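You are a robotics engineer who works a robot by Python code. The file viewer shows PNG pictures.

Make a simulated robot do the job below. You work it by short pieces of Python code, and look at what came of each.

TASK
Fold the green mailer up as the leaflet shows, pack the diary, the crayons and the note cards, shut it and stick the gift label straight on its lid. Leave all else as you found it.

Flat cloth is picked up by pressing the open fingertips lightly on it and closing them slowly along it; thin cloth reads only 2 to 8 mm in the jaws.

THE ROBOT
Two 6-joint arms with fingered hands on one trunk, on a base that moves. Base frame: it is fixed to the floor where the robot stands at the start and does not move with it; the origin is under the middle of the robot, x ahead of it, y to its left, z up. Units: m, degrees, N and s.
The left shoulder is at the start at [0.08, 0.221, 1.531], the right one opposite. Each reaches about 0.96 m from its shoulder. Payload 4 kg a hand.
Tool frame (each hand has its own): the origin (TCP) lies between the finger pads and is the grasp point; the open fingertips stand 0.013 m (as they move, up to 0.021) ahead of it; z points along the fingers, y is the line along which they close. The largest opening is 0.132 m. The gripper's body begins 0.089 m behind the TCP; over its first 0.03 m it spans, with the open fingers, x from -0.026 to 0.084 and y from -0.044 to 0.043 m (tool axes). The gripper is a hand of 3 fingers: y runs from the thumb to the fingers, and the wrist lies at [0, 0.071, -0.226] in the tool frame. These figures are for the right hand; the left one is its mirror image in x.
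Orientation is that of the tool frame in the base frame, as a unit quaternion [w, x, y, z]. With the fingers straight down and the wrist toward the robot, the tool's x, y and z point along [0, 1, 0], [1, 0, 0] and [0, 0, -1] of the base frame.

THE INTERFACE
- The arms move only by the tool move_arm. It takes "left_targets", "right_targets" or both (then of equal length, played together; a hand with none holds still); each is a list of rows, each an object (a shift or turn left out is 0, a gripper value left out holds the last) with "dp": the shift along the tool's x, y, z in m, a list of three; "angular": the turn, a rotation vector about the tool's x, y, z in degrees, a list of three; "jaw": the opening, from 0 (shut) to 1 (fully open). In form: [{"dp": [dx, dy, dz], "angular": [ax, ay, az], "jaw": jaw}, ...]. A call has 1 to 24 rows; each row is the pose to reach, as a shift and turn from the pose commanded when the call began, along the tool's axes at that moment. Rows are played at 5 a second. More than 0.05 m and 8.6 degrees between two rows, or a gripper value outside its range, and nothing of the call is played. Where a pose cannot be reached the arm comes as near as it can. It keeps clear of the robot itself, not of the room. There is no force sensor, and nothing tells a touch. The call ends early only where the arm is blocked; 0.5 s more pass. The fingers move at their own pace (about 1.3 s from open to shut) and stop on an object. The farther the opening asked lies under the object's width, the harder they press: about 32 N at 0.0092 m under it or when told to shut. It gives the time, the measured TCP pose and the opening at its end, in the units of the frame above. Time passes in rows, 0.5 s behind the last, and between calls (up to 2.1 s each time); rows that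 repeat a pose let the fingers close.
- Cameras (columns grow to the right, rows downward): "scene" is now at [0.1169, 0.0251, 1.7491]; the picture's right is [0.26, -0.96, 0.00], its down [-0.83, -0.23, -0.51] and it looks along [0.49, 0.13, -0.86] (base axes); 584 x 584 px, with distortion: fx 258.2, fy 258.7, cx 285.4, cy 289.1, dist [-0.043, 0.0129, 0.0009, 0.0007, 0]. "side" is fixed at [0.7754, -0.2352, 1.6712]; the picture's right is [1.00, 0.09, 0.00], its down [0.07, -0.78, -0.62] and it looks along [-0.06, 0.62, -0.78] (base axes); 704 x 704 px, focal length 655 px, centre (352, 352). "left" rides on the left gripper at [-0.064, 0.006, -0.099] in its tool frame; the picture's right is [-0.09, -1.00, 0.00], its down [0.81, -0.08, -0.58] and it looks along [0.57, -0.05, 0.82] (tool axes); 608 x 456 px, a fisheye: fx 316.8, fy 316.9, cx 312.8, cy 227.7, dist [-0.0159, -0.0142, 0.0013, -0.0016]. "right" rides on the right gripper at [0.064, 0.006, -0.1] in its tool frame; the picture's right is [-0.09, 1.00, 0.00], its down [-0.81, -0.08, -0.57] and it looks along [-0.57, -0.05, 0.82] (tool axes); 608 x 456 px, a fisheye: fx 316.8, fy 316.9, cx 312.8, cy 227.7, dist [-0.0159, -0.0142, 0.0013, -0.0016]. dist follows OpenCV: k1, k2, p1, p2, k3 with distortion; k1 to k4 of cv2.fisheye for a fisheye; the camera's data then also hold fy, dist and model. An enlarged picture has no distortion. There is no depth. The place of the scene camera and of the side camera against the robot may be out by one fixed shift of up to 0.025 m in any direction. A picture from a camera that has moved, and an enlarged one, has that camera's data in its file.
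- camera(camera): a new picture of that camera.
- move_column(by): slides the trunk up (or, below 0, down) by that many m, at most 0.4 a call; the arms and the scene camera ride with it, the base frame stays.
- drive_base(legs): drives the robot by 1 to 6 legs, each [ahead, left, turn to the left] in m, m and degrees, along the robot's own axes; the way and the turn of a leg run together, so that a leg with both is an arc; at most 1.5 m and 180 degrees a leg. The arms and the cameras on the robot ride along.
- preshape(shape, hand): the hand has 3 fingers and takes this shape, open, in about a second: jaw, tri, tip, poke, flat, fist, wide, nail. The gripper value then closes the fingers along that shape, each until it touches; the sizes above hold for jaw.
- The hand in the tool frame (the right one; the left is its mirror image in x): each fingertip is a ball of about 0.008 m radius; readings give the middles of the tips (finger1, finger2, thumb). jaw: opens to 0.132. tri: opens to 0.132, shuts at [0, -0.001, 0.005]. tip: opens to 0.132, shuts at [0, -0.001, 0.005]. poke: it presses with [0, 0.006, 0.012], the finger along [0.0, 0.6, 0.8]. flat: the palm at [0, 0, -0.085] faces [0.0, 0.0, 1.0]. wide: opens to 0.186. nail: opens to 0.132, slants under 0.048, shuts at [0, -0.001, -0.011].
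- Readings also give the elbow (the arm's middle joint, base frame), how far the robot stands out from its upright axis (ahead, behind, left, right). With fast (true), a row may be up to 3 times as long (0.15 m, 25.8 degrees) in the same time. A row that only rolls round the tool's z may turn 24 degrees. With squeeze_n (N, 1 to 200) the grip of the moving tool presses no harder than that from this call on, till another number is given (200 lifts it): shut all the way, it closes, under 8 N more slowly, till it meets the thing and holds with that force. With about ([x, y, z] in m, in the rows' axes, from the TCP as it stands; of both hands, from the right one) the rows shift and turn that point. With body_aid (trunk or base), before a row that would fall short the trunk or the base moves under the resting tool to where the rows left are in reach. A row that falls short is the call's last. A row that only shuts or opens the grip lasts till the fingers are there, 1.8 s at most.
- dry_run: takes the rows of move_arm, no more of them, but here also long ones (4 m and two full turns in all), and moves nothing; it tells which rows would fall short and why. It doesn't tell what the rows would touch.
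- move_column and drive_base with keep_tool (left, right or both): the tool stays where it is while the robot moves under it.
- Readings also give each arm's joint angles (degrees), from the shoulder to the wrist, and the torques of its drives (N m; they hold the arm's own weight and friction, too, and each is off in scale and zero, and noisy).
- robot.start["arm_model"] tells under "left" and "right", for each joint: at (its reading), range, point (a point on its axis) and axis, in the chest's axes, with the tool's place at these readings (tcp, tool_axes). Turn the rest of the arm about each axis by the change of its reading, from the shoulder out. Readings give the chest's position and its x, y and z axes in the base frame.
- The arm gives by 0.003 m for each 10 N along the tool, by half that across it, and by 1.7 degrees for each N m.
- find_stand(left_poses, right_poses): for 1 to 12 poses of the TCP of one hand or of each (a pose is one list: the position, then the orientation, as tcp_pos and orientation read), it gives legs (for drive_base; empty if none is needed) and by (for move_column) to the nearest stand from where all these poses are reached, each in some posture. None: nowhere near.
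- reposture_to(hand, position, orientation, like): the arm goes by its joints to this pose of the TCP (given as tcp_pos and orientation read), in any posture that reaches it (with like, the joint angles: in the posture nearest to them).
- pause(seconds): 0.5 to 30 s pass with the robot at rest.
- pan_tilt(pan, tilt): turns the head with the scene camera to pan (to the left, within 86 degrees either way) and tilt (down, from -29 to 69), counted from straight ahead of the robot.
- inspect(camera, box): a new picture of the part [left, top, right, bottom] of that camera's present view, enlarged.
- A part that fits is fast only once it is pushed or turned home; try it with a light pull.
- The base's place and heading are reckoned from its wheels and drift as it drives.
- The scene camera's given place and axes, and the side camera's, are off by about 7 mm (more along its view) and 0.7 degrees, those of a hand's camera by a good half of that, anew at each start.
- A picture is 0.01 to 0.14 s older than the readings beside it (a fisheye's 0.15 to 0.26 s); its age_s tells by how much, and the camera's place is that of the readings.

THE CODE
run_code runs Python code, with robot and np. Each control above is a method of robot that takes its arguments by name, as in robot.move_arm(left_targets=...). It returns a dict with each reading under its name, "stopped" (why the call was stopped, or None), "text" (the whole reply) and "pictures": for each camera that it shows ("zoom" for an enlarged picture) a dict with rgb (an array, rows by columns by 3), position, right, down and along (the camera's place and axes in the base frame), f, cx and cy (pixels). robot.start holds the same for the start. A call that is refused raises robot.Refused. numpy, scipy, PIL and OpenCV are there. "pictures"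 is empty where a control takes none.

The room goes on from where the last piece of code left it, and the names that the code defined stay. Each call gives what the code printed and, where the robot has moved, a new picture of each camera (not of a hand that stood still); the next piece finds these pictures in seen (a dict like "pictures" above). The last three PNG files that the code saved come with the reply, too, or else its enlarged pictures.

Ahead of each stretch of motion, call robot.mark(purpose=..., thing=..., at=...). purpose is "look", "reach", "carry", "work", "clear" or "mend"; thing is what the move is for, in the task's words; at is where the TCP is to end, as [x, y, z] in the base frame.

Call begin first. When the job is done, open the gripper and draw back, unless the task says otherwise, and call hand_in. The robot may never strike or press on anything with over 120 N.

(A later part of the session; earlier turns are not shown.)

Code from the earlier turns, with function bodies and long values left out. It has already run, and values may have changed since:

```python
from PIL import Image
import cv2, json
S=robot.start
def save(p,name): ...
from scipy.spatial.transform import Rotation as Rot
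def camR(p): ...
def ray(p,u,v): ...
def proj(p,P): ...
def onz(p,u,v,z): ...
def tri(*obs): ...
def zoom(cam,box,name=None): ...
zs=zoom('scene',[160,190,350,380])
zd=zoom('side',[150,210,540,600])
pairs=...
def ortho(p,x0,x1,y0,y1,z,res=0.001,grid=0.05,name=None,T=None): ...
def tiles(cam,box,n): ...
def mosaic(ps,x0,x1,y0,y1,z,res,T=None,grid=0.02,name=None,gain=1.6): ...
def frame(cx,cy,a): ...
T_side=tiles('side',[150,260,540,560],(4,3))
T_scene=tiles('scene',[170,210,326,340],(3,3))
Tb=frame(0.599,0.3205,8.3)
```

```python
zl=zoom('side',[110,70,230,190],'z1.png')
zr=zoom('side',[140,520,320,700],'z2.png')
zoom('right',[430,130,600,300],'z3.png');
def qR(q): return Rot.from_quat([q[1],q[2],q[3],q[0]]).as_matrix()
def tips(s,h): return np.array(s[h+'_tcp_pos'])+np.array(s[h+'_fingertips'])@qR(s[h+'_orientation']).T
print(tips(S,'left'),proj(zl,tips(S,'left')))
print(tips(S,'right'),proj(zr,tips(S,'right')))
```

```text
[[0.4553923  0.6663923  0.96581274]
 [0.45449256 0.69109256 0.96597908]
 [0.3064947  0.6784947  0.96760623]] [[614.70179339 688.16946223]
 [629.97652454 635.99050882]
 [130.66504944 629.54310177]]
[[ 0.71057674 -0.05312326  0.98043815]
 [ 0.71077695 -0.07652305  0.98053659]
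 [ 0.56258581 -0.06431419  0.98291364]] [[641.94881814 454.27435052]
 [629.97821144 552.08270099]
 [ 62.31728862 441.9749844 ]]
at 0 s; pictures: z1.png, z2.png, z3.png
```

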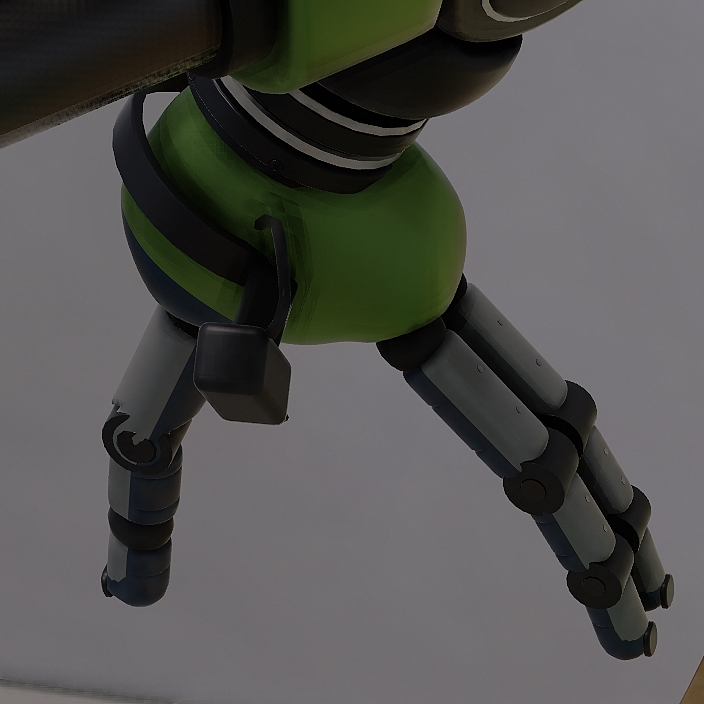

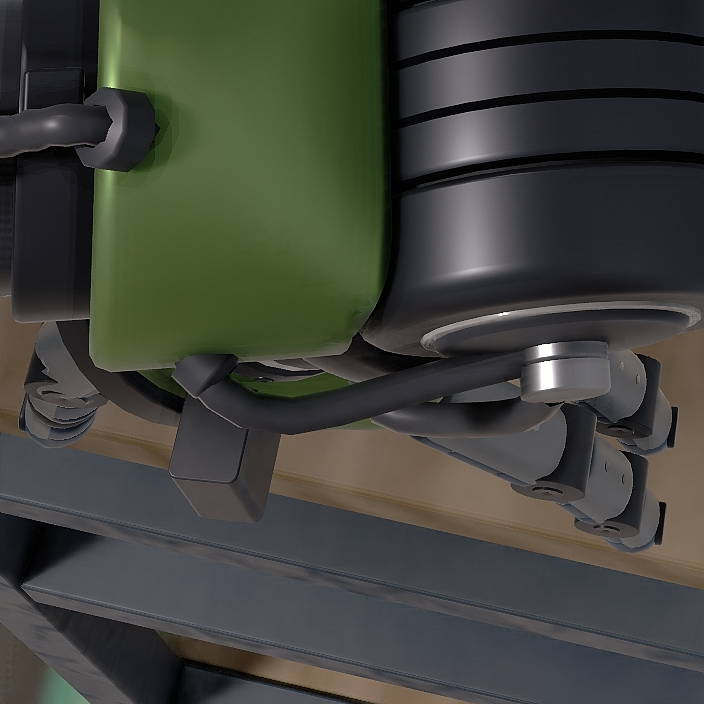

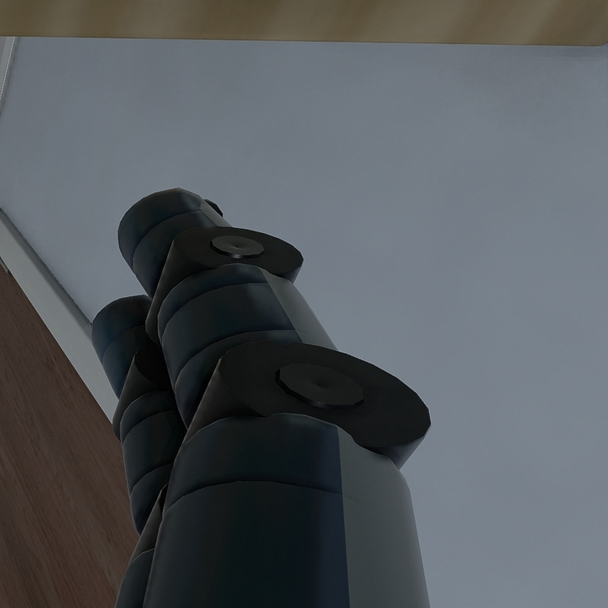

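```python
z1=zoom('scene',[130,290,380,540],'z1.png')
z2=zoom('side',[0,480,224,704],'z2.png')
z3=zoom('right',[0,30,220,250],'z3.png')
sc=S['pictures']['scene']; sd=S['pictures']['side']
for uv in [(262,408),(305,409),(335,430),(245,425),(229,487),(330,500)]:
    print(uv,onz(sc,*uv,0.25).round(3),onz(sc,*uv,0.15).round(3))
print('shelf',tri((sc,315,153),(sd,413,270)))
```

```text
(262, 408) [0.228 0.184 0.25 ] [0.235 0.194 0.15 ]
(305, 409) [ 0.283 -0.039  0.25 ] [ 0.294 -0.043  0.15 ]
(335, 430) [ 0.226 -0.211  0.25 ] [ 0.233 -0.227  0.15 ]
(245, 425) [0.126 0.244 0.25 ] [0.127 0.259 0.15 ]
(229, 487) [-0.143  0.229  0.25 ] [-0.16   0.243  0.15 ]
(330, 500) [-0.066 -0.239  0.25 ] [-0.078 -0.257  0.15 ]
shelf (array([0.78996602, 0.12108777, 1.33253375]), [0.0044, 0.0044])
at 0 s; pictures: z1.png, z2.png, z3.png
```

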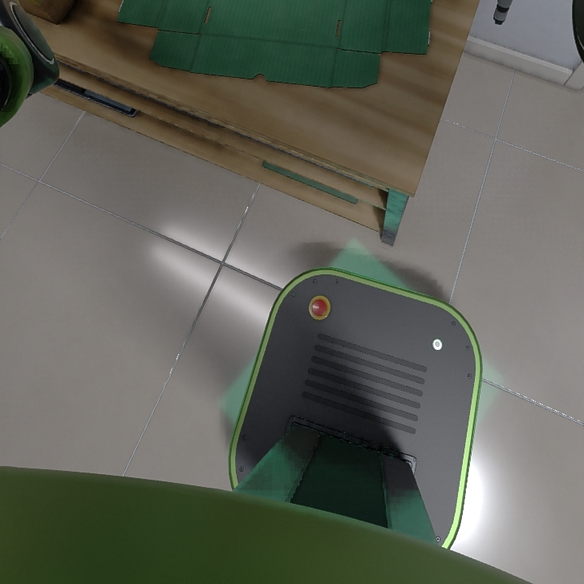

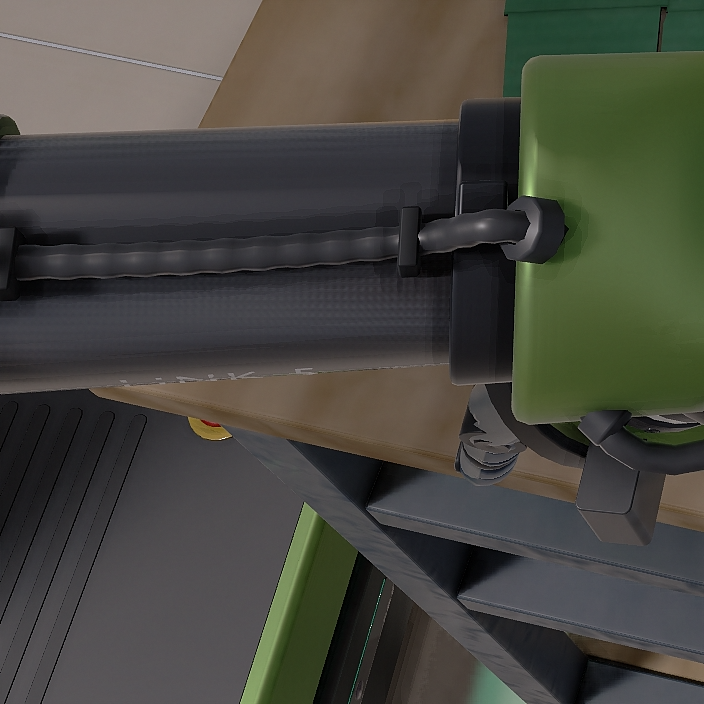

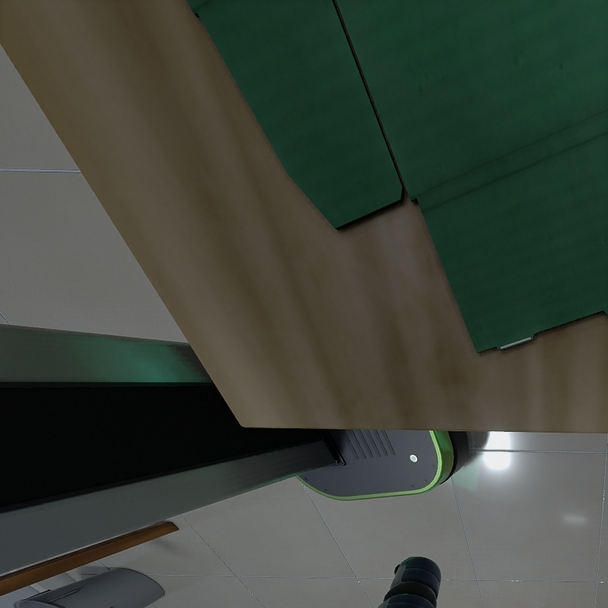

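```python
AM=S['arm_model']
JI=[0,1,3,4,5,6]
def rotm(ax,a):
    ax=np.asarray(ax,float); ax=ax/np.linalg.norm(ax); K=np.array([[0,-ax[2],ax[1]],[ax[2],0,-ax[0]],[-ax[1],ax[0],0]])
    return np.eye(3)+np.sin(a)*K+(1-np.cos(a))*K@K
def ortho3(M):
    U,_,V=np.linalg.svd(M); return U@V
def fk(h,q):
    m=AM[h]; R=np.eye(3); t=np.zeros(3); pts=[];axs=[]
    for j in JI:
        p=np.array(m['point'][j]); a=np.array(m['axis'][j]); a=a/np.linalg.norm(a)
        pts.append(R@p+t); axs.append(R@a)
        Rj=rotm(a,np.radians(q[j]-m['at'][j])); t=R@(p-Rj@p)+t; R=R@Rj
    return R@np.array(m['tcp'])+t, R@ortho3(np.array(m['tool_axes']).T), np.array(pts), np.array(axs)
def chest(s): return np.array(s['chest position']), ortho3(np.array(s['chest axes']).T)
def chest_at(x,y,hd,z): 
    R=Rot.from_euler('z',hd,degrees=True).as_matrix(); return np.array([x,y,z])+R@np.array([0.006,0.003,0.005*0]),R
def ik(h,p,R,q0,ch,lim=True,it=60):
    c,C=ch; p=C.T@(np.array(p)-c); R=C.T@R; q=np.array(q0,float); rg=np.array(AM[h]['range'])
    for i in range(it):
        t,Rt,pts,axs=fk(h,q); e=np.r_[p-t,Rot.from_matrix(R@Rt.T).as_rotvec()*0.25]
        if np.linalg.norm(e)<2e-5: break
        J=np.r_[np.cross(axs,t-pts).T,axs.T*0.25]
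        dq=J.T@np.linalg.solve(J@J.T+1e-5*np.eye(6),e); n=np.abs(dq).max()
        if n>0.4: dq*=0.4/n
        q[JI]+=np.degrees(dq)
        if lim: q=np.clip(q,rg[:,0],rg[:,1])
    return q,np.linalg.norm(e)
def margin(h,q):
    rg=np.array(AM[h]['range']); return float(np.minimum(q-rg[:,0],rg[:,1]-q)[JI].min())
def ikall(h,p,R,ch):
    out=[]
    for a in (-120,0,120):
      for b in (-60,60):
        for c in (-110,0,110):
            q,e=ik(h,p,R,[0,30,0,70,a,b,c],ch,lim=False,it=40)
            q=(q+180)%360-180
            if e<1e-3 and q[3]>0 and abs(q[0])<120 and not any(np.abs(q-o).max()<2 for o in out): out.append(q)
    return sorted(out,key=lambda q:-margin(h,q))
def Rzy(z,y):
    z=np.array(z,float);z/=np.linalg.norm(z);y=np.array(y,float);y=y-z*(y@z);y/=np.linalg.norm(y);return np.c_[np.cross(y,z),y,z]
for h in ('left','right'):
    t,R,pts,axs=fk(h,S[h+'_joint angles']); c,C=chest(S); print(c+C@t,S[h+'_tcp_pos'])
    print([q.round() for q in ikall(h,S[h+'_tcp_pos'],qR(S[h+'_orientation']),chest(S))])
    t,R,pts,axs=fk(h,np.zeros(7)); print(t.round(3),R.round(2),pts.round(3),axs.round(2))
```

```text
[0.37699554 0.67722483 0.97473708] [0.381, 0.6791, 0.9713]
[array([ 51.,  36.,   0.,  51., 147., 112., 123.]), array([  51.,   36.,    0.,   51.,  -33., -112.,  -57.])]
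[ 0.169  0.22  -0.934] [[ 0.    0.76  0.65]
 [ 1.   -0.    0.  ]
 [ 0.    0.65 -0.76]] [[ 0.075  0.218  0.104]
 [ 0.075  0.218  0.001]
 [ 0.114  0.219 -0.374]
 [ 0.077  0.219 -0.484]
 [ 0.077  0.219 -0.716]
 [ 0.078  0.22  -0.786]] [[-0. -0.  1.]
 [-0. -1. -0.]
 [-0. -1. -0.]
 [-0. -0.  1.]
 [-0. -1. -0.]
 [-0. -0.  1.]]
[ 0.63284423 -0.06688839  0.98839069] [0.6367, -0.0645, 0.9861]
[]
[ 0.169 -0.222 -0.935] [[ 0.    0.76  0.65]
 [ 1.   -0.    0.  ]
 [ 0.    0.65 -0.76]] [[ 0.075 -0.224  0.104]
 [ 0.075 -0.223  0.   ]
 [ 0.114 -0.223 -0.375]
 [ 0.077 -0.223 -0.484]
 [ 0.077 -0.222 -0.717]
 [ 0.078 -0.222 -0.787]] [[ 0.  0. -1.]
 [-0. -1. -0.]
 [-0. -1. -0.]
 [ 0.  0. -1.]
 [-0. -1. -0.]
 [ 0.  0. -1.]]
at 0 s; pictures: none, as the robot has not moved
```

```python
zsd=zoom('side',[360,510,520,670]); zsc=zoom('scene',[300,222,352,274],'z1.png')
zL=zoom('left',[50,0,230,120],'z2.png'); zR=zoom('right',[470,0,608,130],'z3.png')
print('parcel', tri((sc,124,247),(sd,324,141)), tri((sc,163,263),(sd,302,212)))
print('leaflet top', tri((sc,167,202),(sd,407,70)),tri((sc,84,178),(sd,430,17)))
```

```text
parcel (array([0.61556469, 0.87274089, 0.92041267]), [0.0092, 0.0092]) (array([0.59656537, 0.68596083, 0.89622355]), [0.0088, 0.0088])
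leaflet top (array([0.75129314, 0.66641543, 1.14090034]), [0.0494, 0.0494]) (array([0.80808118, 1.10133598, 1.07044637]), [0.0012, 0.0012])
at 0 s; pictures: z1.png, z2.png, z3.png
```

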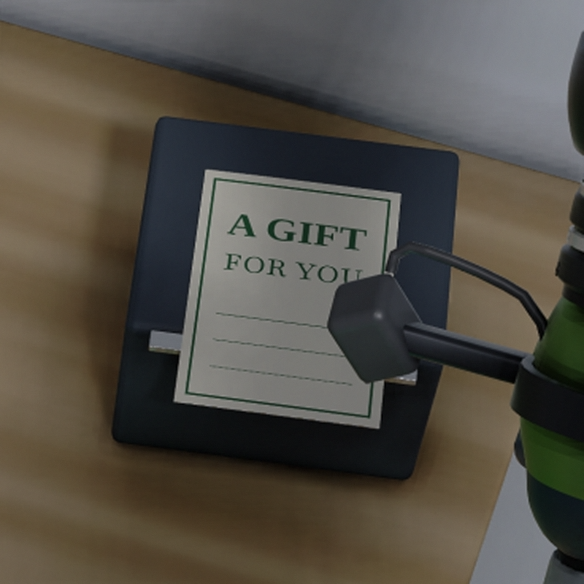

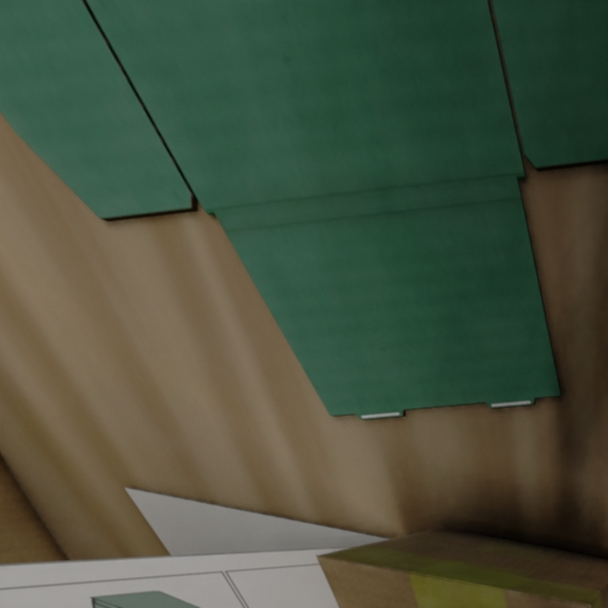

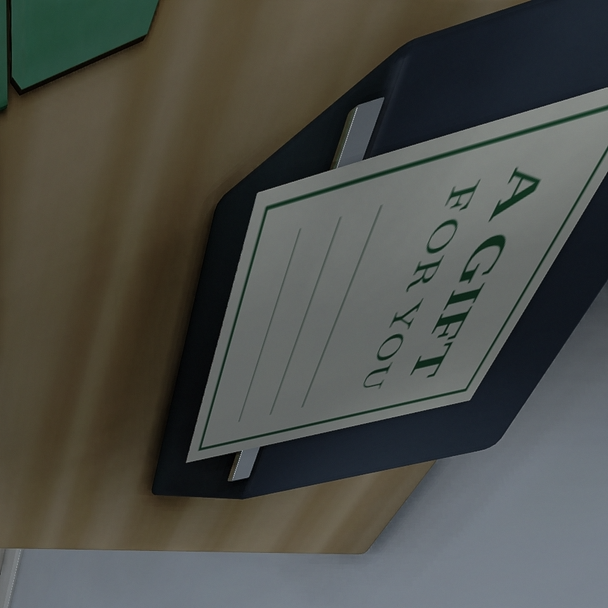

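```python
from scipy.optimize import least_squares
import pickle
# pictures used
zA=zoom('side',[215,260,335,380]); zB=zoom('side',[300,430,420,550]); zC=zoom('side',[420,400,540,520])
sA=zoom('scene',[260,270,325,335]); sB=zoom('scene',[172,255,242,325])
rA=zoom('right',[190,0,300,110]); rB=zoom('right',[0,30,220,250])
obs=[ # name, cam, pic, u, v, flat
('Lin_f','side',zA,107,127),('Lin_b','side',zA,595,109),('Lout_f','side',zA,67,319),('Lout_b','side',zA,622,298),
('Lin_f','scene',sB,41,369),('Lin_b','scene',sB,133,119),('Lout_f','scene',sB,191,397),('Lout_b','scene',sB,282,122),
('Lin_f','left',zL,331,415),('Lin_b','left',zL,560,396),('Lout_f','left',zL,205,212),('Lout_b','left',zL,525,177),
('LFear','left',zL,104,218),('LFear','scene',sB,160,499),
('Rin_f','scene',sA,478,392),('Rin_f','right',rA,210,139),('Rin_f','right',rB,479,351),
('RFear','scene',sA,281,506),('RFear','right',rB,336,227),
('Rout_f','scene',sA,298,387),('Rout_f','right',rB,413,200),
('RBear','side',zB,401,556),('RBear','right',zR,146,37),('RBear2','side',zB,190,566),('RBear2','right',zR,22,91),
('lab_FL','side',zsd,84,192),('lab_FR','side',zsd,92,474),('lab_BL','side',zsd,492,190),('lab_BR','side',zsd,525,472),
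('lab_FL','scene',zsc,174,402),('lab_FR','scene',zsc,380,428),('lab_BL','scene',zsc,205,169),('lab_BR','scene',zsc,401,193),
('lab_FL','right',zR,257,192),('lab_FR','right',zR,187,462),('lab_BR','right',zR,471,400),
('tabcorner','right',rB,242,427),('tabcorner','scene',z1,415,195),
]
for k,(a,b) in pairs.items():
    if k.startswith('slot') or k in('lidL','lidR'):
        obs+= [(k,'scene',zs,*a),(k,'side',zd,*b)]
names=sorted({o[0] for o in obs}); cams=['scene','side','left','right']
def adj(p,x):
    q=dict(p); R=camR(p); R2=R@Rot.from_rotvec(x[3:6]).as_matrix()
    q['position']=np.array(p['position'])+R@x[:3]; q['right'],q['down'],q['along']=R2.T; return q
X0=np.array([tri(*[(o[2],o[3],o[4]) for o in obs if o[0]==n])[0] for n in names])
known=[('side',zl,tips(S,'left')[0],622,636),('side',zl,tips(S,'left')[2],139,578),('side',zr,tips(S,'right')[1],636,527)]
def res(x):
    C={c:x[6*i:6*i+6] for i,c in enumerate(cams)}; sh=x[24:27]; zt=x[27]; P=x[28:].reshape(-1,3); r=[]
    for n,c,p,u,v in obs:
        r+=list((proj(adj(p,C[c]),P[names.index(n)])[0]-(u,v))/1.5)
    for c,p,Pk,u,v in known: r+=list((proj(adj(p,C[c]),Pk)[0]-(u,v))/5)
    for i,n in enumerate(names):
        if not n.startswith('lab') and n!='tabcorner': r.append((P[i,2]-zt)/0.0007)
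    for c in cams:
        R=camR(S['pictures'][c])
        if c in('scene','side'): r+=list((C[c][:3]-R.T@sh)/np.array([.004,.004,.007]))+list(C[c][3:]/np.radians(.45))
        else: r+=list(C[c][:3]/.0025)+list(C[c][3:]/np.radians(.25))
    r+=list(sh/0.012)
    return np.array(r)
sol=least_squares(res,np.r_[np.zeros(27),0.82,X0.ravel()],x_scale=0.001)
x=sol.x; print(sol.cost,'shift',x[24:27].round(4),'zt',x[27])
cov=np.linalg.inv(sol.jac.T@sol.jac); print('sd zt',cov[27,27]**.5)
for i,c in enumerate(cams): print(c,(x[6*i:6*i+3]*1000).round(1),np.degrees(x[6*i+3:6*i+6]).round(2))
for n,P in zip(names,x[28:].reshape(-1,3)): print(n,P.round(4))
print(np.abs(res(x)[:2*len(obs)+6]).round(1))
CAL={c:x[6*i:6*i+6].copy() for i,c in enumerate(cams)}
Image.fromarray(zl['rgb']).save('z1.png')
```

```text
37040.515770452956 shift [0.1684 0.1338 0.0172] zt 0.9082035365700842
sd zt 0.0016434689702227057
scene [ -98.9 -213.7   98.1] [-12.43   7.88   1.11]
side [170.5 -90.3  76.9] [ -8.57 -12.08  11.42]
left [ -91.6 -227.7    7.8] [ -7.13 -22.67 -33.44]
right [-11.9  29.1 -35.4] [-0.9  -4.1   0.69]
LFear [0.4551 0.4378 0.9385]
Lin_b [0.6162 0.4855 0.8766]
Lin_f [0.5093 0.4472 0.933 ]
Lout_b [0.6225 0.4386 0.8667]
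Lout_f [0.496  0.443  0.9357]
RBear [0.7219 0.099  0.9084]
RBear2 [0.6791 0.0964 0.9115]
RFear [0.4943 0.0879 0.905 ]
Rin_f [0.5555 0.0231 0.9064]
Rout_f [0.5415 0.0896 0.9049]
lab_BL [0.8461 0.0561 0.9287]
lab_BR [ 0.8516 -0.0097  0.9372]
lab_FL [0.7463 0.0538 0.9438]
lab_FR [ 0.7504 -0.0129  0.9475]
lidL [0.8331 0.3429 0.9047]
lidR [0.8584 0.1697 0.9055]
slot_LB [0.6086 0.358  0.9076]
slot_LF [0.5335 0.3601 0.909 ]
slot_RB [0.6285 0.1653 0.9081]
slot_RF [0.5503 0.1636 0.9097]
tabcorner [0.3459 0.0076 0.9   ]
[ 7.1 44.4  2.8 20.8  2.1 74.   5.7  4.8 60.9 11.6 13.4 14.5 40.2  8.8
  9.6 25.   1.3  6.4 46.8 34.8  0.   0.  33.7  5.6  4.8  5.8 33.9  9.9
  0.7  3.6  1.1  0.2  1.6  1.   5.1  0.7  3.4  3.   5.6  0.9  3.7  3.3
  1.8  6.4  4.1  5.8  2.8  2.9  3.5  2.4  0.9  3.8  0.1  3.1  1.2  2.7
  2.1  0.7  0.8  4.2  1.8  6.6  3.2  2.6  2.7  7.   1.8  2.3  6.8  2.1
  2.3  1.3  0.   0.2  0.3  0.2  2.8  0.6  1.2  2.2  0.2  4.2  3.1  0.5
  2.4  1.6  0.6  1.7  0.2  7.5  5.   0.3 12.3 12.5  8.6  6.   9.9 10.5
  5.7  3.6  2.6  2.8  3.1 19.4 23.2 22.3]
at 0 s; pictures: z1.png
```

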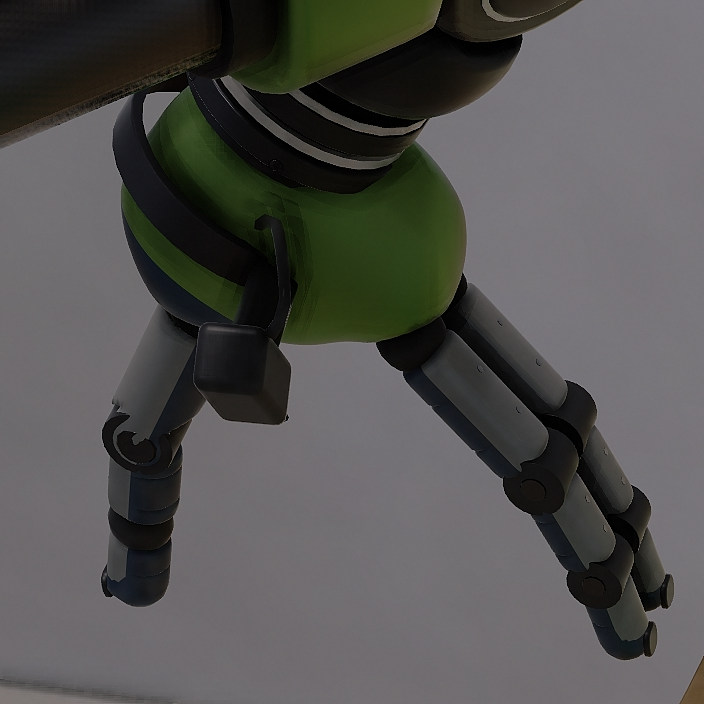

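```python
obs=[o for o in obs if o[1]!='left' and o[0]!='LFear']+[('Lin_b','left',zL,331,415),('Lin_f','left',zL,560,396),('Lout_b','left',zL,205,212),('Lout_f','left',zL,525,177)]
names=sorted({o[0] for o in obs})
X0=np.array([tri(*[(o[2],o[3],o[4]) for o in obs if o[0]==n])[0] for n in names])
sol=least_squares(res,np.r_[np.zeros(27),0.82,X0.ravel()],x_scale=0.001)
x=sol.x; print(sol.cost,'shift',x[24:27].round(4),'zt',x[27])
cov=np.linalg.inv(sol.jac.T@sol.jac); print('sd zt',cov[27,27]**.5)
for i,c in enumerate(cams): print(c,(x[6*i:6*i+3]*1000).round(1),np.degrees(x[6*i+3:6*i+6]).round(2))
for n,P in zip(names,x[28:].reshape(-1,3)): print(n,P.round(4))
print(np.abs(res(x)[:2*len(obs)+6]).round(1))
CAL={c:x[6*i:6*i+6].copy() for i,c in enumerate(cams)}
```

```text
12.991282688904796 shift [-0.0028 -0.0027 -0.0134] zt 0.8011443669166777
sd zt 0.001971493403626943
scene [ 2.1 10.6 12.8] [-0.15 -0.02  0.11]
side [-3.3 10.5  9.5] [-0.01  0.   -0.31]
left [ 0.1  2.1 -3.9] [ 0.04 -0.27  0.03]
right [-2.2 -2.7  3.8] [-0.25 -0.02 -0.17]
Lin_b [0.6285 0.6082 0.8009]
Lin_f [0.4785 0.585  0.8013]
Lout_b [0.6472 0.5306 0.8008]
Lout_f [0.4833 0.5057 0.801 ]
RBear [0.7618 0.1411 0.8013]
RBear2 [0.7126 0.1338 0.8012]
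RFear [0.4869 0.0999 0.8012]
Rin_f [0.5614 0.0289 0.8012]
Rout_f [0.5432 0.1063 0.8011]
lab_BL [0.892  0.0836 0.8759]
lab_BR [0.899  0.0076 0.8767]
lab_FL [0.7787 0.0724 0.8743]
lab_FR [ 0.7861 -0.0035  0.8752]
lidL [0.8921 0.4769 0.8011]
lidR [0.9248 0.2512 0.8012]
slot_LB [0.6202 0.4433 0.8012]
slot_LF [0.5349 0.4308 0.8012]
slot_RB [0.6555 0.207  0.8012]
slot_RF [0.5702 0.194  0.8012]
tabcorner [ 0.3237 -0.0033  0.7957]
[0.3 0.4 0.6 0.3 0.2 0.5 0.3 0.6 0.1 0.6 0.  0.1 0.5 0.1 0.  0.3 0.3 0.3
 0.4 0.4 1.2 0.9 0.4 0.2 0.1 0.4 0.2 0.1 0.  0.2 0.2 0.3 0.2 0.2 0.1 0.3
 0.1 0.2 0.1 0.4 0.2 0.3 0.1 0.1 0.  0.  0.1 0.3 0.3 0.2 0.2 0.2 0.1 0.2
 0.2 0.2 0.1 0.2 0.1 0.  0.  0.1 0.1 0.  0.4 0.3 0.2 0.3 0.  0.4 0.2 0.
 0.  0.1 0.  0.  0.2 0.4 0.3 0.1 0.6 0.9 0.3 0.6 0.3 0.4 0.2 0.1 1.1 1.
 0.1 0.4 0.3 0.6 0.5 0.2 0.5 0.5 0.5 0.1 0.4 0.2]
at 0 s; pictures: none, as the robot has not moved
```

```python
ZT=0.7985
class F:
    def __init__(s,x,y,a,z=None): s.o=np.array([x,y,ZT if z is None else z]); s.a=a; s.R=Rot.from_euler('z',a,degrees=True).as_matrix()
    def P(s,p): return np.asarray(p,float)@s.R.T+s.o
    def inv(s,P): return (np.asarray(P,float)-s.o)@s.R
B=F(0.5952,0.3188,8.5)
def chest(s):
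    C=ortho3(np.array(s['chest axes']).T); return np.array(s['chest position'])+C@np.array([0.004,0.002,-0.003]),C
def chest_at(x,y,hd,z): 
    R=Rot.from_euler('z',hd,degrees=True).as_matrix(); return np.array([x,y,z])+R@np.array([0.0075,0.004,-0.003]),R
def HR(yaw,tilt=0,roll=0):
    # y(thumb->fingers) points along heading yaw; tilt>0 swings z toward that heading (thumb low); roll about y
    R0=np.array([[0,1,0],[1,0,0],[0,0,-1.]]).T
    return Rot.from_euler('z',yaw,degrees=True).as_matrix()@R0@rotm([1,0,0],-np.radians(tilt))@rotm([0,1,0],np.radians(roll))
print(HR(0,30).round(2))
key={'frontscoop':('right',[-.135,-.05,.02],HR(0,25)),
'frontend':('right',[-.03,-.05,.07],HR(0,25)),
'wingscoop':('right',[.2,-.145,.02],HR(55,25)),
'wingtop':('right',[.04,-.13,.11],Rzy([.7,.7,-.2],[-.7,.7,0])),
'Rside':('right',[0,-.26,.02],HR(90,25)),
'Rside_up':('right',[0,-.10,.15],HR(90,25)),
'Rpinch':('right',[0,-.12,.03],HR(90,0)),
'Lside':('left',[0,.26,.02],HR(-90,25)),
'Lpinch':('left',[0,.12,.03],HR(-90,0)),
'hold':('left',[.03,.04,.015],HR(90,0,-15)),
'hold2':('left',[.03,.04,.015],HR(-90,0,15)),
'holdR':('right',[0,-.04,.015],HR(-90,0,-15)),
'holdnat':('left',[.0,.06,.015],HR(180,0,0)),
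}
for st in [(0.03,0.28,0,1.53),(0.03,0.28,0,1.45),(0.03,0.28,0,1.38),(0.03,0.28,0,1.30),(0.02,0.24,8,1.38)]:
    ch=chest_at(*st); print(st)
    for k,(h,p,R) in key.items():
        print('  ',k,[(int(margin(h,q)),q.round().astype(int)[JI].tolist()) for q in ikall(h,B.P(p),B.R@R,ch)])
```

```text
[[ 0.    0.87  0.5 ]
 [ 1.    0.    0.  ]
 [ 0.    0.5  -0.87]]
(0.03, 0.28, 0, 1.53)
   frontscoop [(21, [-30, 1, 78, 5, -93, 21]), (-10, [-30, 1, 78, -175, 94, -159])]
   frontend [(16, [-25, 15, 69, 4, -98, 17]), (-11, [-25, 15, 69, -176, 98, -163])]
   wingscoop []
   wingtop [(51, [0, 6, 54, -33, 25, -69]), (16, [0, 6, 54, 148, -25, 111])]
   Rside [(31, [3, 32, 34, -17, -63, -95]), (0, [3, 32, 34, 163, 63, 85])]
   Rside_up [(18, [-14, 22, 73, -15, -96, -86]), (0, [-14, 22, 73, 165, 96, 94])]
   Rpinch [(27, [-23, 34, 30, -39, -79, -62]), (23, [-23, 34, 30, 141, 79, 118])]
   Lside [(39, [13, 14, 61, -15, -75, -91]), (0, [13, 14, 61, 165, 75, 89])]
   Lpinch [(24, [-16, 23, 49, -36, -91, -60]), (19, [-16, 23, 49, 144, 91, 120])]
   hold [(54, [-10, 15, 57, 43, -53, 82]), (27, [-10, 15, 57, -137, 53, -98])]
   hold2 [(29, [-26, 30, 32, -41, -80, -37]), (24, [-26, 30, 32, 139, 80, 143])]
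   holdR []
   holdnat [(33, [-19, 10, 64, -26, -41, -138]), (10, [-19, 10, 64, 154, 41, 42])]
(0.03, 0.28, 0, 1.45)
   frontscoop [(7, [-30, -1, 94, 6, -107, 22]), (-10, [-30, -1, 94, -174, 107, -158])]
   frontend [(2, [-25, 14, 84, 5, -112, 18]), (-11, [-25, 14, 84, -175, 112, -162])]
   wingscoop []
   wingtop [(64, [0, -1, 78, -70, 14, -30]), (21, [0, -1, 78, 110, -14, 150])]
   Rside [(32, [3, 24, 61, -15, -82, -100]), (-1, [3, 24, 61, 165, 82, 80])]
   Rside_up [(6, [-14, 23, 85, -16, -108, -89]), (0, [-14, 23, 85, 164, 108, 91])]
   Rpinch [(19, [-23, 25, 59, -39, -95, -75]), (19, [-23, 25, 59, 141, 95, 105])]
   Lside [(25, [13, 11, 80, -15, -89, -95]), (-1, [13, 11, 80, 165, 89, 85])]
   Lpinch [(11, [-16, 18, 70, 143, 104, 110]), (11, [-16, 18, 70, -37, -104, -70])]
   hold [(50, [-10, 10, 77, 37, -65, 94]), (21, [-10, 10, 77, -143, 65, -86])]
   hold2 [(19, [-26, 22, 61, 140, 96, 130]), (19, [-26, 22, 61, -40, -96, -50])]
   holdR [(28, [-16, 40, 30, 42, -82, 92]), (25, [-16, 40, 30, -138, 82, -88])]
   holdnat [(25, [-19, 7, 82, -21, -55, -146]), (4, [-19, 7, 82, 159, 55, 34])]
(0.03, 0.28, 0, 1.38)
   frontscoop [(-3, [-30, -1, 106, 6, -119, 23]), (-9, [-30, -1, 106, -174, 119, -157])]
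   frontend [(-8, [-25, 15, 94, 5, -124, 19]), (-10, [-25, 15, 94, -175, 124, -161])]
   wingscoop []
   wingtop [(44, [0, -4, 92, -119, 15, 21]), (12, [0, -4, 92, 61, -15, -159])]
   Rside [(20, [3, 23, 74, -15, -94, -103]), (-1, [3, 23, 74, 165, 94, 77])]
   Rside_up [(-3, [-14, 26, 92, -17, -118, -92]), (-3, [-14, 26, 92, 163, 118, 88])]
   Rpinch [(10, [-23, 24, 73, -40, -105, -83]), (10, [-23, 24, 73, 140, 105, 97])]
   Lside [(14, [13, 11, 91, -15, -101, -98]), (0, [13, 11, 91, 165, 101, 82])]
   Lpinch [(1, [-16, 18, 82, 141, 113, 103]), (1, [-16, 18, 82, -39, -113, -77])]
   hold [(40, [-10, 10, 89, 35, -74, 101]), (18, [-10, 10, 89, -145, 74, -79])]
   hold2 [(9, [-26, 20, 75, 138, 105, 122]), (9, [-26, 20, 75, -42, -105, -58])]
   holdR [(20, [-16, 33, 54, 42, -95, 104]), (20, [-16, 33, 54, -138, 95, -76])]
   holdnat [(21, [-19, 7, 94, -19, -66, -151]), (2, [-19, 7, 94, 161, 66, 29])]
(0.03, 0.28, 0, 1.3)
   frontscoop [(-17, [-30, 2, 116, 7, -132, 25]), (-17, [-30, 2, 116, -173, 132, -155])]
   frontend [(-20, [-25, 19, 102, 6, -136, 20]), (-20, [-25, 19, 102, -174, 136, -160])]
   wingscoop []
   wingtop [(40, [0, -4, 106, 33, -24, -130]), (16, [0, -4, 106, -147, 24, 50])]
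   Rside [(8, [3, 25, 85, -15, -106, -107]), (0, [3, 25, 85, 165, 106, 73])]
   Rside_up [(-13, [-14, 31, 97, -19, -129, -96]), (-13, [-14, 31, 98, 161, 129, 84])]
   Rpinch [(0, [-23, 26, 84, -43, -114, -92]), (0, [-23, 26, 84, 137, 114, 88])]
   Lside [(2, [13, 14, 101, -16, -113, -101]), (0, [13, 14, 101, 164, 113, 79])]
   Lpinch [(-7, [-16, 20, 93, 136, 123, 93]), (-7, [-16, 20, 93, -44, -123, -87])]
   hold [(30, [-10, 12, 100, 33, -85, 108]), (17, [-10, 12, 100, -147, 85, -72])]
   hold2 [(0, [-25, 21, 87, 135, 114, 112]), (0, [-25, 21, 87, -45, -114, -68])]
   holdR [(10, [-16, 33, 68, 43, -105, 113]), (10, [-16, 33, 68, -137, 105, -67])]
   holdnat [(17, [-19, 9, 105, -17, -78, -155]), (1, [-19, 9, 105, 163, 78, 25])]
(0.02, 0.24, 8, 1.38)
   frontscoop [(-3, [-27, -1, 106, 7, -118, 29]), (-8, [-27, -1, 106, -173, 118, -151])]
   frontend [(-8, [-21, 15, 95, 6, -123, 23]), (-9, [-21, 15, 95, -174, 124, -157])]
   wingscoop []
   wingtop [(33, [4, -7, 95, -131, 11, 32]), (24, [4, -7, 95, 49, -11, -148])]
   Rside [(18, [8, 20, 79, -15, -96, -101]), (0, [8, 20, 79, 165, 96, 79])]
   Rside_up [(-5, [-10, 24, 95, -17, -120, -89]), (-5, [-10, 24, 95, 163, 120, 91])]
   Rpinch [(7, [-19, 23, 74, -40, -107, -81]), (7, [-19, 23, 75, 140, 107, 99])]
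   Lside [(17, [8, 19, 81, -15, -97, -99]), (-1, [8, 19, 81, 165, 97, 81])]
   Lpinch [(6, [-19, 23, 74, 141, 108, 101]), (6, [-19, 23, 74, -39, -108, -79])]
   hold [(39, [-14, 16, 81, 37, -75, 96]), (20, [-14, 16, 81, -143, 75, -84])]
   hold2 [(14, [-29, 25, 68, 138, 100, 120]), (14, [-29, 25, 68, -42, -100, -60])]
   holdR [(21, [-11, 31, 58, 42, -94, 107]), (21, [-11, 31, 58, -138, 94, -73])]
   holdnat [(16, [-21, 12, 88, -15, -63, -156]), (0, [-21, 12, 88, 165, 63, 24])]
at 0 s; pictures: none, as the robot has not moved
```

```python
from scipy.spatial.transform import Slerp
ST=dict(S)
CMD={h:[np.array(S[h+'_tcp_pos']),qR(S[h+'_orientation']),1.0] for h in('left','right')}
LOG=[]
def upd(r):
    global ST
    ST={**ST,**{k:v for k,v in r.items() if k!='pictures'}}; LOG.append({k:v for k,v in r.items() if k!='pictures'}); return r
def meas(h): return np.array(ST[h+'_tcp_pos']),qR(ST[h+'_orientation'])
def sync(*hs):
    for h in hs or ('left','right'): CMD[h][0],CMD[h][1]=meas(h)
def ang(R1,R2): return np.degrees(np.linalg.norm(Rot.from_matrix(R1.T@R2).as_rotvec()))
def W(p,R,j=None,fr=None):
    fr=fr or B; return [fr.P(p),fr.R@R,j]
def plan(h,wps,v=0.04,w=7.5,n=None,sm=0.25,start=None,ease=True):
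    """smooth rows through waypoints [p,R,jaw]; v m/row, w deg/row at most"""
    cur=list(start or CMD[h]); pts=[cur]
    for p,R,j in wps:
        cur=[cur[0] if p is None else np.array(p,float),cur[1] if R is None else R,cur[2] if j is None else j]; pts.append(cur)
    d=[max(np.linalg.norm(b[0]-a[0])/v,ang(a[1],b[1])/w,abs(b[2]-a[2])/0.15,1e-3) for a,b in zip(pts,pts[1:])]
    s=np.r_[0,np.cumsum(d)]; L=s[-1]
    P=np.array([p[0] for p in pts]); J=np.array([p[2] for p in pts]); sl=Slerp(s,Rot.from_matrix([p[1] for p in pts]))
    N=n or max(1,int(np.ceil(L+(1.0 if ease and L>1.5 else 0)-1e-6)))
    t=np.arange(1,N+1)/N
    if ease and N>2:
        a=min(0.5,max(1.0,N-L if n is None else min(N-L,N*0.3))/N); vm=1/(1-a)
        t=np.where(t<a,vm*t*t/(2*a),np.where(t>1-a,1-vm*(1-t)**2/(2*a),vm*(t-a/2)))
    rows=[]; hw=sm*min(d)*2 if len(d)>1 else 0
    for x in np.clip(t*L,0,L):
        k=min(hw,x,L-x); xs=np.clip(x+np.linspace(-k,k,9),0,L)
        rows.append([np.array([np.interp(xs,s,P[:,i]).mean() for i in range(3)]),sl(xs).mean().as_matrix(),float(np.interp(x,s,J))])
    return rows
def torows(h,rows):
    p0,R0,_=CMD[h]; out=[]
    for p,R,j in rows:
        o={'dp':[float(a) for a in R0.T@(p-p0)],'angular':[float(a) for a in np.degrees(Rot.from_matrix(R0.T@R).as_rotvec())]}
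        if j is not None: o['jaw']=float(np.clip(j,0,1))
        out.append(o)
    return out
def track(h,rows,q=None,ch=None):
    q=np.array(ST[h+'_joint angles'] if q is None else q,float); ch=ch or chest(ST); out=[]
    for p,R,j in rows:
        q,e=ik(h,p,R,q,ch,lim=False); out.append((q.copy(),e))
    return out
def check(left=None,right=None,dry=True):
    for h,rows in(('left',left),('right',right)):
        if not rows: continue
        tr=track(h,rows); Q=np.array([ST[h+'_joint angles']]+[q for q,e in tr])
        print(h,len(rows),'rows; min margin',round(min(margin(h,q) for q,e in tr)),'err',round(max(e for q,e in tr),4),'min elbow',Q[1:,3].min().round(),'max step',np.abs(np.diff(Q,axis=0)).max().round(),'end',Q[-1][JI].round())
    if dry:
        n=max(len(left or []),len(right or []))
        if n<=24:
            kw={h+'_targets':torows(h,rows+[rows[-1]]*(n-len(rows))) for h,rows in(('left',left),('right',right)) if rows}
            print(robot.dry_run(**kw)['text'][:600])
def show(hs=('left','right')):
    for h in hs:
        p,R=meas(h); print(h,'B',(B.inv(p)*1000).round(1),'err(mm,B)',((p-CMD[h][0])@B.R*1000).round(1),'ang',round(ang(R,CMD[h][1]),2),'open',ST[h+'_opening'],'q',np.array(ST[h+'_joint angles'])[JI].round(),'tq',np.array(ST[h+'_joint torques'])[JI].round(1))
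        print('   tips B',(B.inv(tips(ST,h))*1000).round(1).tolist())
def go(left=None,right=None,**kw):
    n=max(len(left or []),len(right or [])); hs={h:r+[r[-1]]*(n-len(r)) for h,r in(('left',left),('right',right)) if r}
    for i in range(0,n,24):
        r=upd(robot.move_arm(**{h+'_targets':torows(h,rows[i:i+24]) for h,rows in hs.items()},**kw))
        for h,rows in hs.items():
            e=rows[i:i+24][-1]; CMD[h]=[e[0].copy(),e[1].copy(),CMD[h][2] if e[2] is None else e[2]]
        if r['stopped']:
            print('STOPPED',r['stopped']); break
    show(list(hs)); return r
def mark(purpose,thing,at): robot.mark(purpose=purpose,thing=thing,at=[round(float(a),3) for a in at])
STAND=(0.03,0.28,-3.0)
def before(w):
    R=Rot.from_euler('z',STAND[2],degrees=True).as_matrix(); return [R.T@(w[0]-np.array([STAND[0],STAND[1],0])),R.T@w[1],w[2]]
wl=before(W([0.0,0.06,0.11],HR(90,0,-15),0.6)); wr=before(W([-0.16,-0.075,0.11],HR(0,25),1.0))
print(wl[0],wr[0])
Lr=plan('left',[[[0.44,0.52,0.985],HR(35,8,-8),0.9],wl],v=0.045); Rr=plan('right',[wr],n=len(Lr))
check(Lr,Rr)
for k,R in {'fs235':HR(235,-25),'fs270':HR(270,-25)}.items():
  for z in (1.53,1.47,1.4):
    print(k,z,[(int(margin('right',q)),q.round().astype(int)[JI].tolist()) for q in ikall('right',B.P([.2,-.145,.02] if k=='fs235' else [.24,-.16,.02]),B.R@R,chest_at(*STAND,z))])
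```

```text
[0.5504327  0.12712259 0.9085    ] [ 0.42055942 -0.03706611  0.9085    ]
left 16 rows; min margin -18 err 0.0 min elbow 55.0 max step 14.0 end [ -5.   2.  89.  37. -69.  95.]
right 16 rows; min margin -9 err 0.0 min elbow 27.0 max step 9.0 end [ -30.   -4.   99.    5. -109.   19.]
left hand would fall short: row 2, 3, 4, 5, 6, 7, 8, 9, 10, 11, 12, 13, 14, 15, 16 (row 2: joint 5 at its end (1 is at the shoulder); short by 0.022 m and 5.0 degrees; another posture of the arm reaches the last pose; with body_aid the robot looks for a place from which the rows are in reach)
right hand would fall short: row 2, 3, 4, 5, 6, 7, 8, 9, 10, 11, 12, 13, 14, 15, 16 (row 2: joint 5 at its end (1 is at the shoulder); short by 0.007 m and 1.0 degrees; another posture of the arm reaches the last pose; with body_aid the robot looks for a place from which the rows are in reach)
left finger
fs235 1.53 []
fs235 1.47 []
fs235 1.4 []
fs270 1.53 []
fs270 1.47 []
fs270 1.4 []
at 0 s; pictures: scene, side
```

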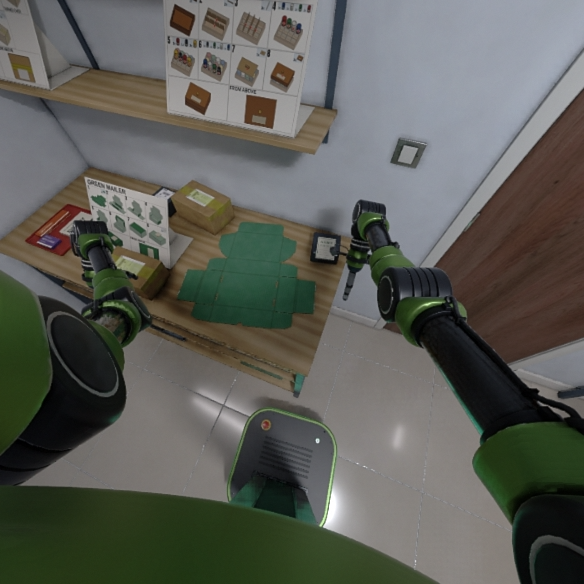

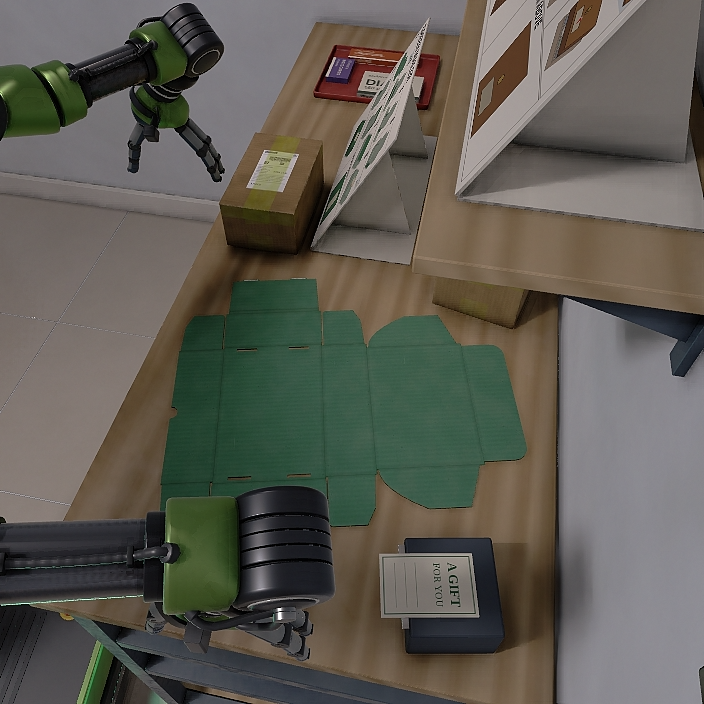

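```python
def cal(p,c): return adj(p,CAL[c])
sdc=cal(sd,'side'); scc=cal(sc,'scene')
e=[onz(sdc,*uv,ZT) for uv in [(63,520),(140,366),(219,211),(315,23)]]; print(np.round(e,3))
print('edge angle',np.degrees(np.arctan2(e[3][0]-0.3237,e[3][1]+0.0033)))
print('back',[onz(sdc,*uv,ZT).round(3) for uv in [(555,690),(558,300)]])
def jplan(h,w,v=0.045,wd=8.0,n=None,like=None,via=None,ch=None,q0=None,start=None):
    ch=ch or chest(ST); c,C=ch; start=start or CMD[h]
    q0=ik(h,start[0],start[1],ST[h+'_joint angles'] if q0 is None else q0,ch,lim=False)[0]
    if like is None:
        sols=[q for q in ikall(h,w[0],w[1],ch) if margin(h,q)>0]; q1=min(sols,key=lambda q:np.abs(q-q0).sum())
    else: q1=ik(h,w[0],w[1],like,ch,lim=False)[0]
    j0=start[2]; j1=j0 if w[2] is None else w[2]
    def pose(t,q=None):
        p,R,_,_=fk(h,q0+(q1-q0)*t); return c+C@p,C@R
    e0=start[0]-pose(0)[0]; e1=w[0]-pose(1)[0]
    ts=np.linspace(0,1,41); wps=[]
    for t in ts[1:]:
        p,R=pose(t); p=p+e0*(1-t)+e1*t
        if via is not None: p=p+np.array(via)*np.sin(np.pi*t)
        wps.append([p,R,j0+(j1-j0)*t])
    wps[-1]=[w[0],w[1],j1]
    return plan(h,wps,v=v,w=wd,n=n,start=start)
STAND=(0.03,0.345,-5.8)
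B2=F(0.482,0.299,-5.8)
key={'front':('right',[-.14,-.075,.0],HR(0,40)),
'frontend':('right',[-.03,-.075,.07],HR(0,35)),
'wingscoop':('right',[.2,-.145,.02],HR(55,25)),
'wingscoop90':('right',[.24,-.16,.02],HR(90,25)),
'wingtop':('right',[.04,-.13,.11],Rzy([.7,.7,-.2],[-.7,.7,0])),
'Rside':('right',[0,-.26,.02],HR(90,25)),
'Rside_up':('right',[0,-.10,.15],HR(90,25)),
'Rpinch':('right',[0,-.12,.03],HR(90,0)),
'Lside':('left',[0,.26,.02],HR(-90,25)),
'Lpinch':('left',[0,.12,.03],HR(-90,0)),
'hold':('left',[.0,.06,.015],HR(90,0,-15)),
'holdR':('right',[0,-.06,.015],HR(-90,0,15)),
}
for z in (1.53,1.46):
    ch=chest_at(*STAND,z); print(z)
    for k,(h,p,R) in key.items():
        print('  ',k,[(int(margin(h,q)),q.round().astype(int)[JI].tolist()) for q in ikall(h,B2.P(p),B2.R@R,ch)])
print(HR(90,0,-15).round(2))
```

```text
[[0.339 0.108 0.798]
 [0.365 0.381 0.798]
 [0.407 0.782 0.798]
 [0.495 1.608 0.798]]
edge angle 6.057898893785268
back [array([ 0.999, -0.043,  0.798]), array([1.066, 0.6  , 0.798])]
1.53
   front [(43, [-46, -23, 93, 0, -71, 46]), (-15, [-46, -23, 93, -180, 71, -134])]
   frontend [(23, [-28, -11, 97, 2, -91, 28]), (-13, [-28, -11, 98, -178, 91, -152])]
   wingscoop []
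   wingscoop90 []
   wingtop [(49, [5, -17, 77, -25, 23, -76]), (8, [5, -17, 77, 155, -23, 104])]
   Rside [(38, [11, 2, 78, -15, -77, -98]), (0, [11, 2, 78, 165, 77, 82])]
   Rside_up [(10, [-13, 0, 101, -15, -104, -80]), (0, [-13, 0, 101, 165, 104, 100])]
   Rpinch [(18, [-25, 6, 72, -36, -96, -64]), (18, [-25, 6, 72, 144, 96, 116])]
   Lside [(38, [10, 2, 78, -15, -77, -97]), (0, [10, 2, 78, 165, 77, 83])]
   Lpinch [(18, [-25, 7, 72, 144, 97, 117]), (18, [-25, 7, 72, -36, -97, -63])]
   hold [(57, [-17, -5, 81, 42, -57, 84]), (25, [-17, -5, 81, -138, 57, -96])]
   holdR [(57, [-16, -6, 82, 42, -58, 83]), (25, [-16, -6, 82, -138, 58, -97])]
1.46
   front [(33, [-46, -26, 108, 0, -82, 46]), (-15, [-46, -26, 108, -180, 82, -134])]
   frontend [(12, [-28, -12, 110, 2, -103, 29]), (-13, [-28, -12, 110, -178, 103, -151])]
   wingscoop [(26, [-5, 31, 47, -12, -89, -49]), (-4, [-5, 31, 47, 168, 89, 131])]
   wingscoop90 []
   wingtop [(43, [5, -22, 94, -46, 13, -54]), (29, [5, -22, 94, 134, -13, 126])]
   Rside [(26, [11, -1, 92, -15, -89, -101]), (-1, [11, -1, 92, 165, 89, 79])]
   Rside_up [(0, [-13, 2, 111, -16, -116, -83]), (0, [-13, 2, 111, 164, 116, 97])]
   Rpinch [(8, [-25, 4, 87, -38, -106, -71]), (8, [-25, 4, 87, 142, 106, 109])]
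   Lside [(26, [10, -1, 92, -15, -89, -100]), (-1, [10, -1, 92, 165, 89, 80])]
   Lpinch [(8, [-25, 4, 86, 143, 107, 109]), (8, [-25, 4, 86, -37, -107, -71])]
   hold [(48, [-16, -8, 96, 38, -67, 92]), (21, [-16, -8, 96, -142, 67, -88])]
   holdR [(47, [-16, -8, 96, 38, -67, 92]), (21, [-16, -8, 96, -142, 67, -88])]
[[-0.97  0.    0.26]
 [ 0.    1.   -0.  ]
 [-0.26  0.   -0.97]]
at 0 s; pictures: none, as the robot has not moved
```

```python
STAND=(0.03,0.345,-6.0)
B2=F(0.4835,0.2997,-6.0)
wl=before(W([0.0,0.06,0.10],HR(90,0,-15),0.6)); wr=before(W([-0.17,-0.085,0.09],HR(0,40),1.0,fr=B2))
print(wl[0],wr[0])
Lr=jplan('left',wl,v=0.047,via=[0,0,0.0]); Rr=jplan('right',wr,n=len(Lr))
print(np.array([r[0] for r in Lr]).round(3)); print(np.array([r[0] for r in Rr]).round(3))
check(Lr,Rr)
```

```text
[0.54981962 0.09111187 0.8985    ] [ 0.28575082 -0.08264818  0.8885    ]
[[0.393 0.676 0.968]
 [0.427 0.664 0.958]
 [0.468 0.644 0.949]
 [0.508 0.62  0.942]
 [0.543 0.592 0.937]
 [0.573 0.56  0.934]
 [0.597 0.525 0.931]
 [0.615 0.488 0.929]
 [0.628 0.449 0.927]
 [0.635 0.41  0.924]
 [0.637 0.37  0.92 ]
 [0.635 0.33  0.916]
 [0.628 0.289 0.912]
 [0.618 0.249 0.907]
 [0.605 0.209 0.903]
 [0.59  0.17  0.9  ]
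 [0.571 0.131 0.899]
 [0.555 0.101 0.898]
 [0.55  0.091 0.898]]
[[ 0.636 -0.063  0.984]
 [ 0.632 -0.06   0.976]
 [ 0.626 -0.054  0.964]
 [ 0.616 -0.046  0.947]
 [ 0.601 -0.036  0.926]
 [ 0.581 -0.026  0.902]
 [ 0.556 -0.018  0.879]
 [ 0.528 -0.012  0.859]
 [ 0.498 -0.01   0.844]
 [ 0.465 -0.011  0.833]
 [ 0.431 -0.016  0.827]
 [ 0.398 -0.024  0.828]
 [ 0.366 -0.036  0.834]
 [ 0.338 -0.049  0.846]
 [ 0.317 -0.061  0.859]
 [ 0.303 -0.07   0.871]
 [ 0.293 -0.077  0.88 ]
 [ 0.288 -0.081  0.886]
 [ 0.286 -0.083  0.888]]
left 19 rows; min margin 3 err 0.0 min elbow 54.0 max step 10.0 end [-11.   3.  87.  34. -63. 102.]
right 19 rows; min margin 0 err 0.0 min elbow 24.0 max step 7.0 end [-51. -31. 114.   0. -83.  51.]
every row is in reach
left fingertips at the last pose, as now bent (base frame): [[0.543, 0.165, 0.898], [0.52, 0.159, 0.892], [0.569, 0.018, 0.896]]
right fingertips at the last pose, as now bent (base frame): [[0.343, -0.072, 0.932], [0.343, -0.096, 0.932], [0.228, -0.084, 0.837]]
at 0 s; pictures: scene, side
```

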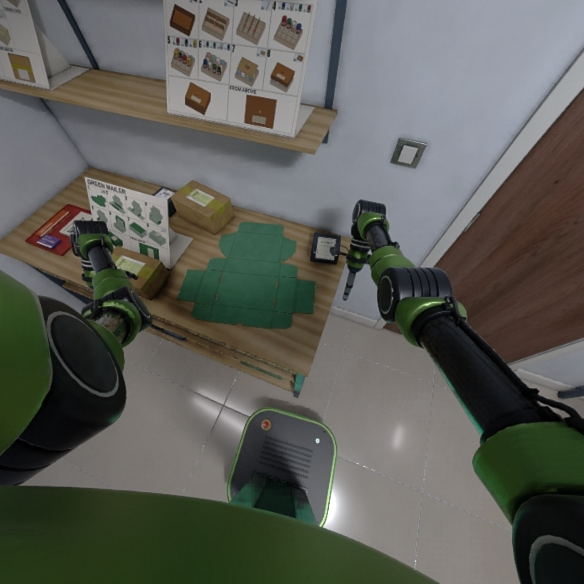

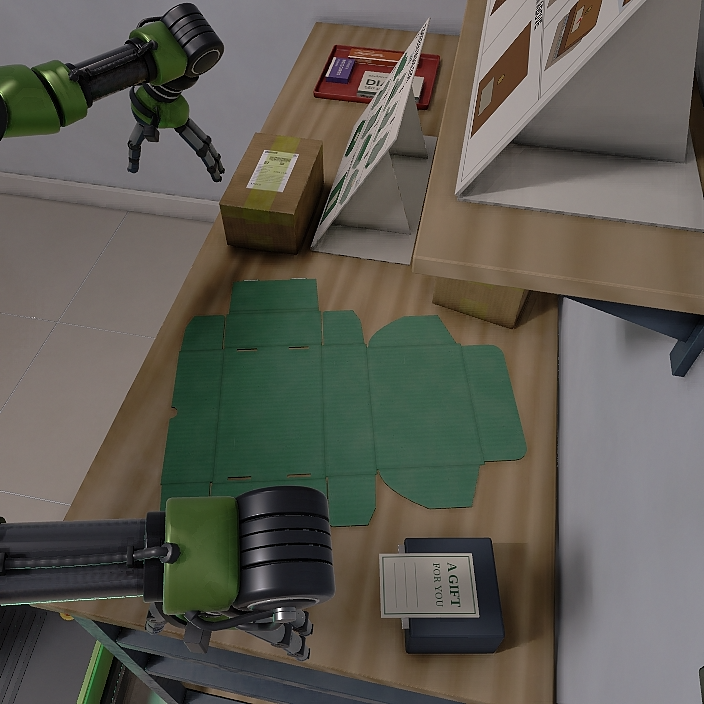

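```python
wr=before(W([-0.16,-0.085,0.10],HR(0,40),1.0,fr=B2))
Lr=jplan('left',wl,v=0.047,via=[0,0,0.01]); Rr=jplan('right',wr,n=len(Lr),via=[0,0,0.075])
low=min((p+R@np.array([0,-0.075,0.004]))[2] for p,R,j in Rr); print('thumb low',low)
check(Lr,Rr,dry=False)
d=robot.dry_run(left_targets=torows('left',Lr),right_targets=torows('right',Rr))['text']; print(d[:300])
if 'every row is in reach' in d and low>0.83:
    mark('reach','green mailer',wl[0]); r=go(Lr,Rr)
    P1={c:r['pictures'][c] for c in r['pictures']}; S1=dict(ST)
```

```text
thumb low 0.8450448038696738
left 19 rows; min margin 3 err 0.0 min elbow 54.0 max step 10.0 end [-11.   3.  87.  34. -63. 102.]
right 19 rows; min margin -4 err 0.0 min elbow 25.0 max step 9.0 end [-48. -30. 115.   0. -85.  48.]
right hand would fall short: row 3, 4, 5, 6, 7, 8, 9, 10, 11, 12, 13, 14, 15, 16, 17, 18, 19 (row 3: joint 5 at its end (1 is at the shoulder); short by 0.013 m and 2.0 degrees; another posture of the arm reaches the last pose; with body_aid the robot looks for a place from which the rows are in rea
at 0 s; pictures: scene, side
```

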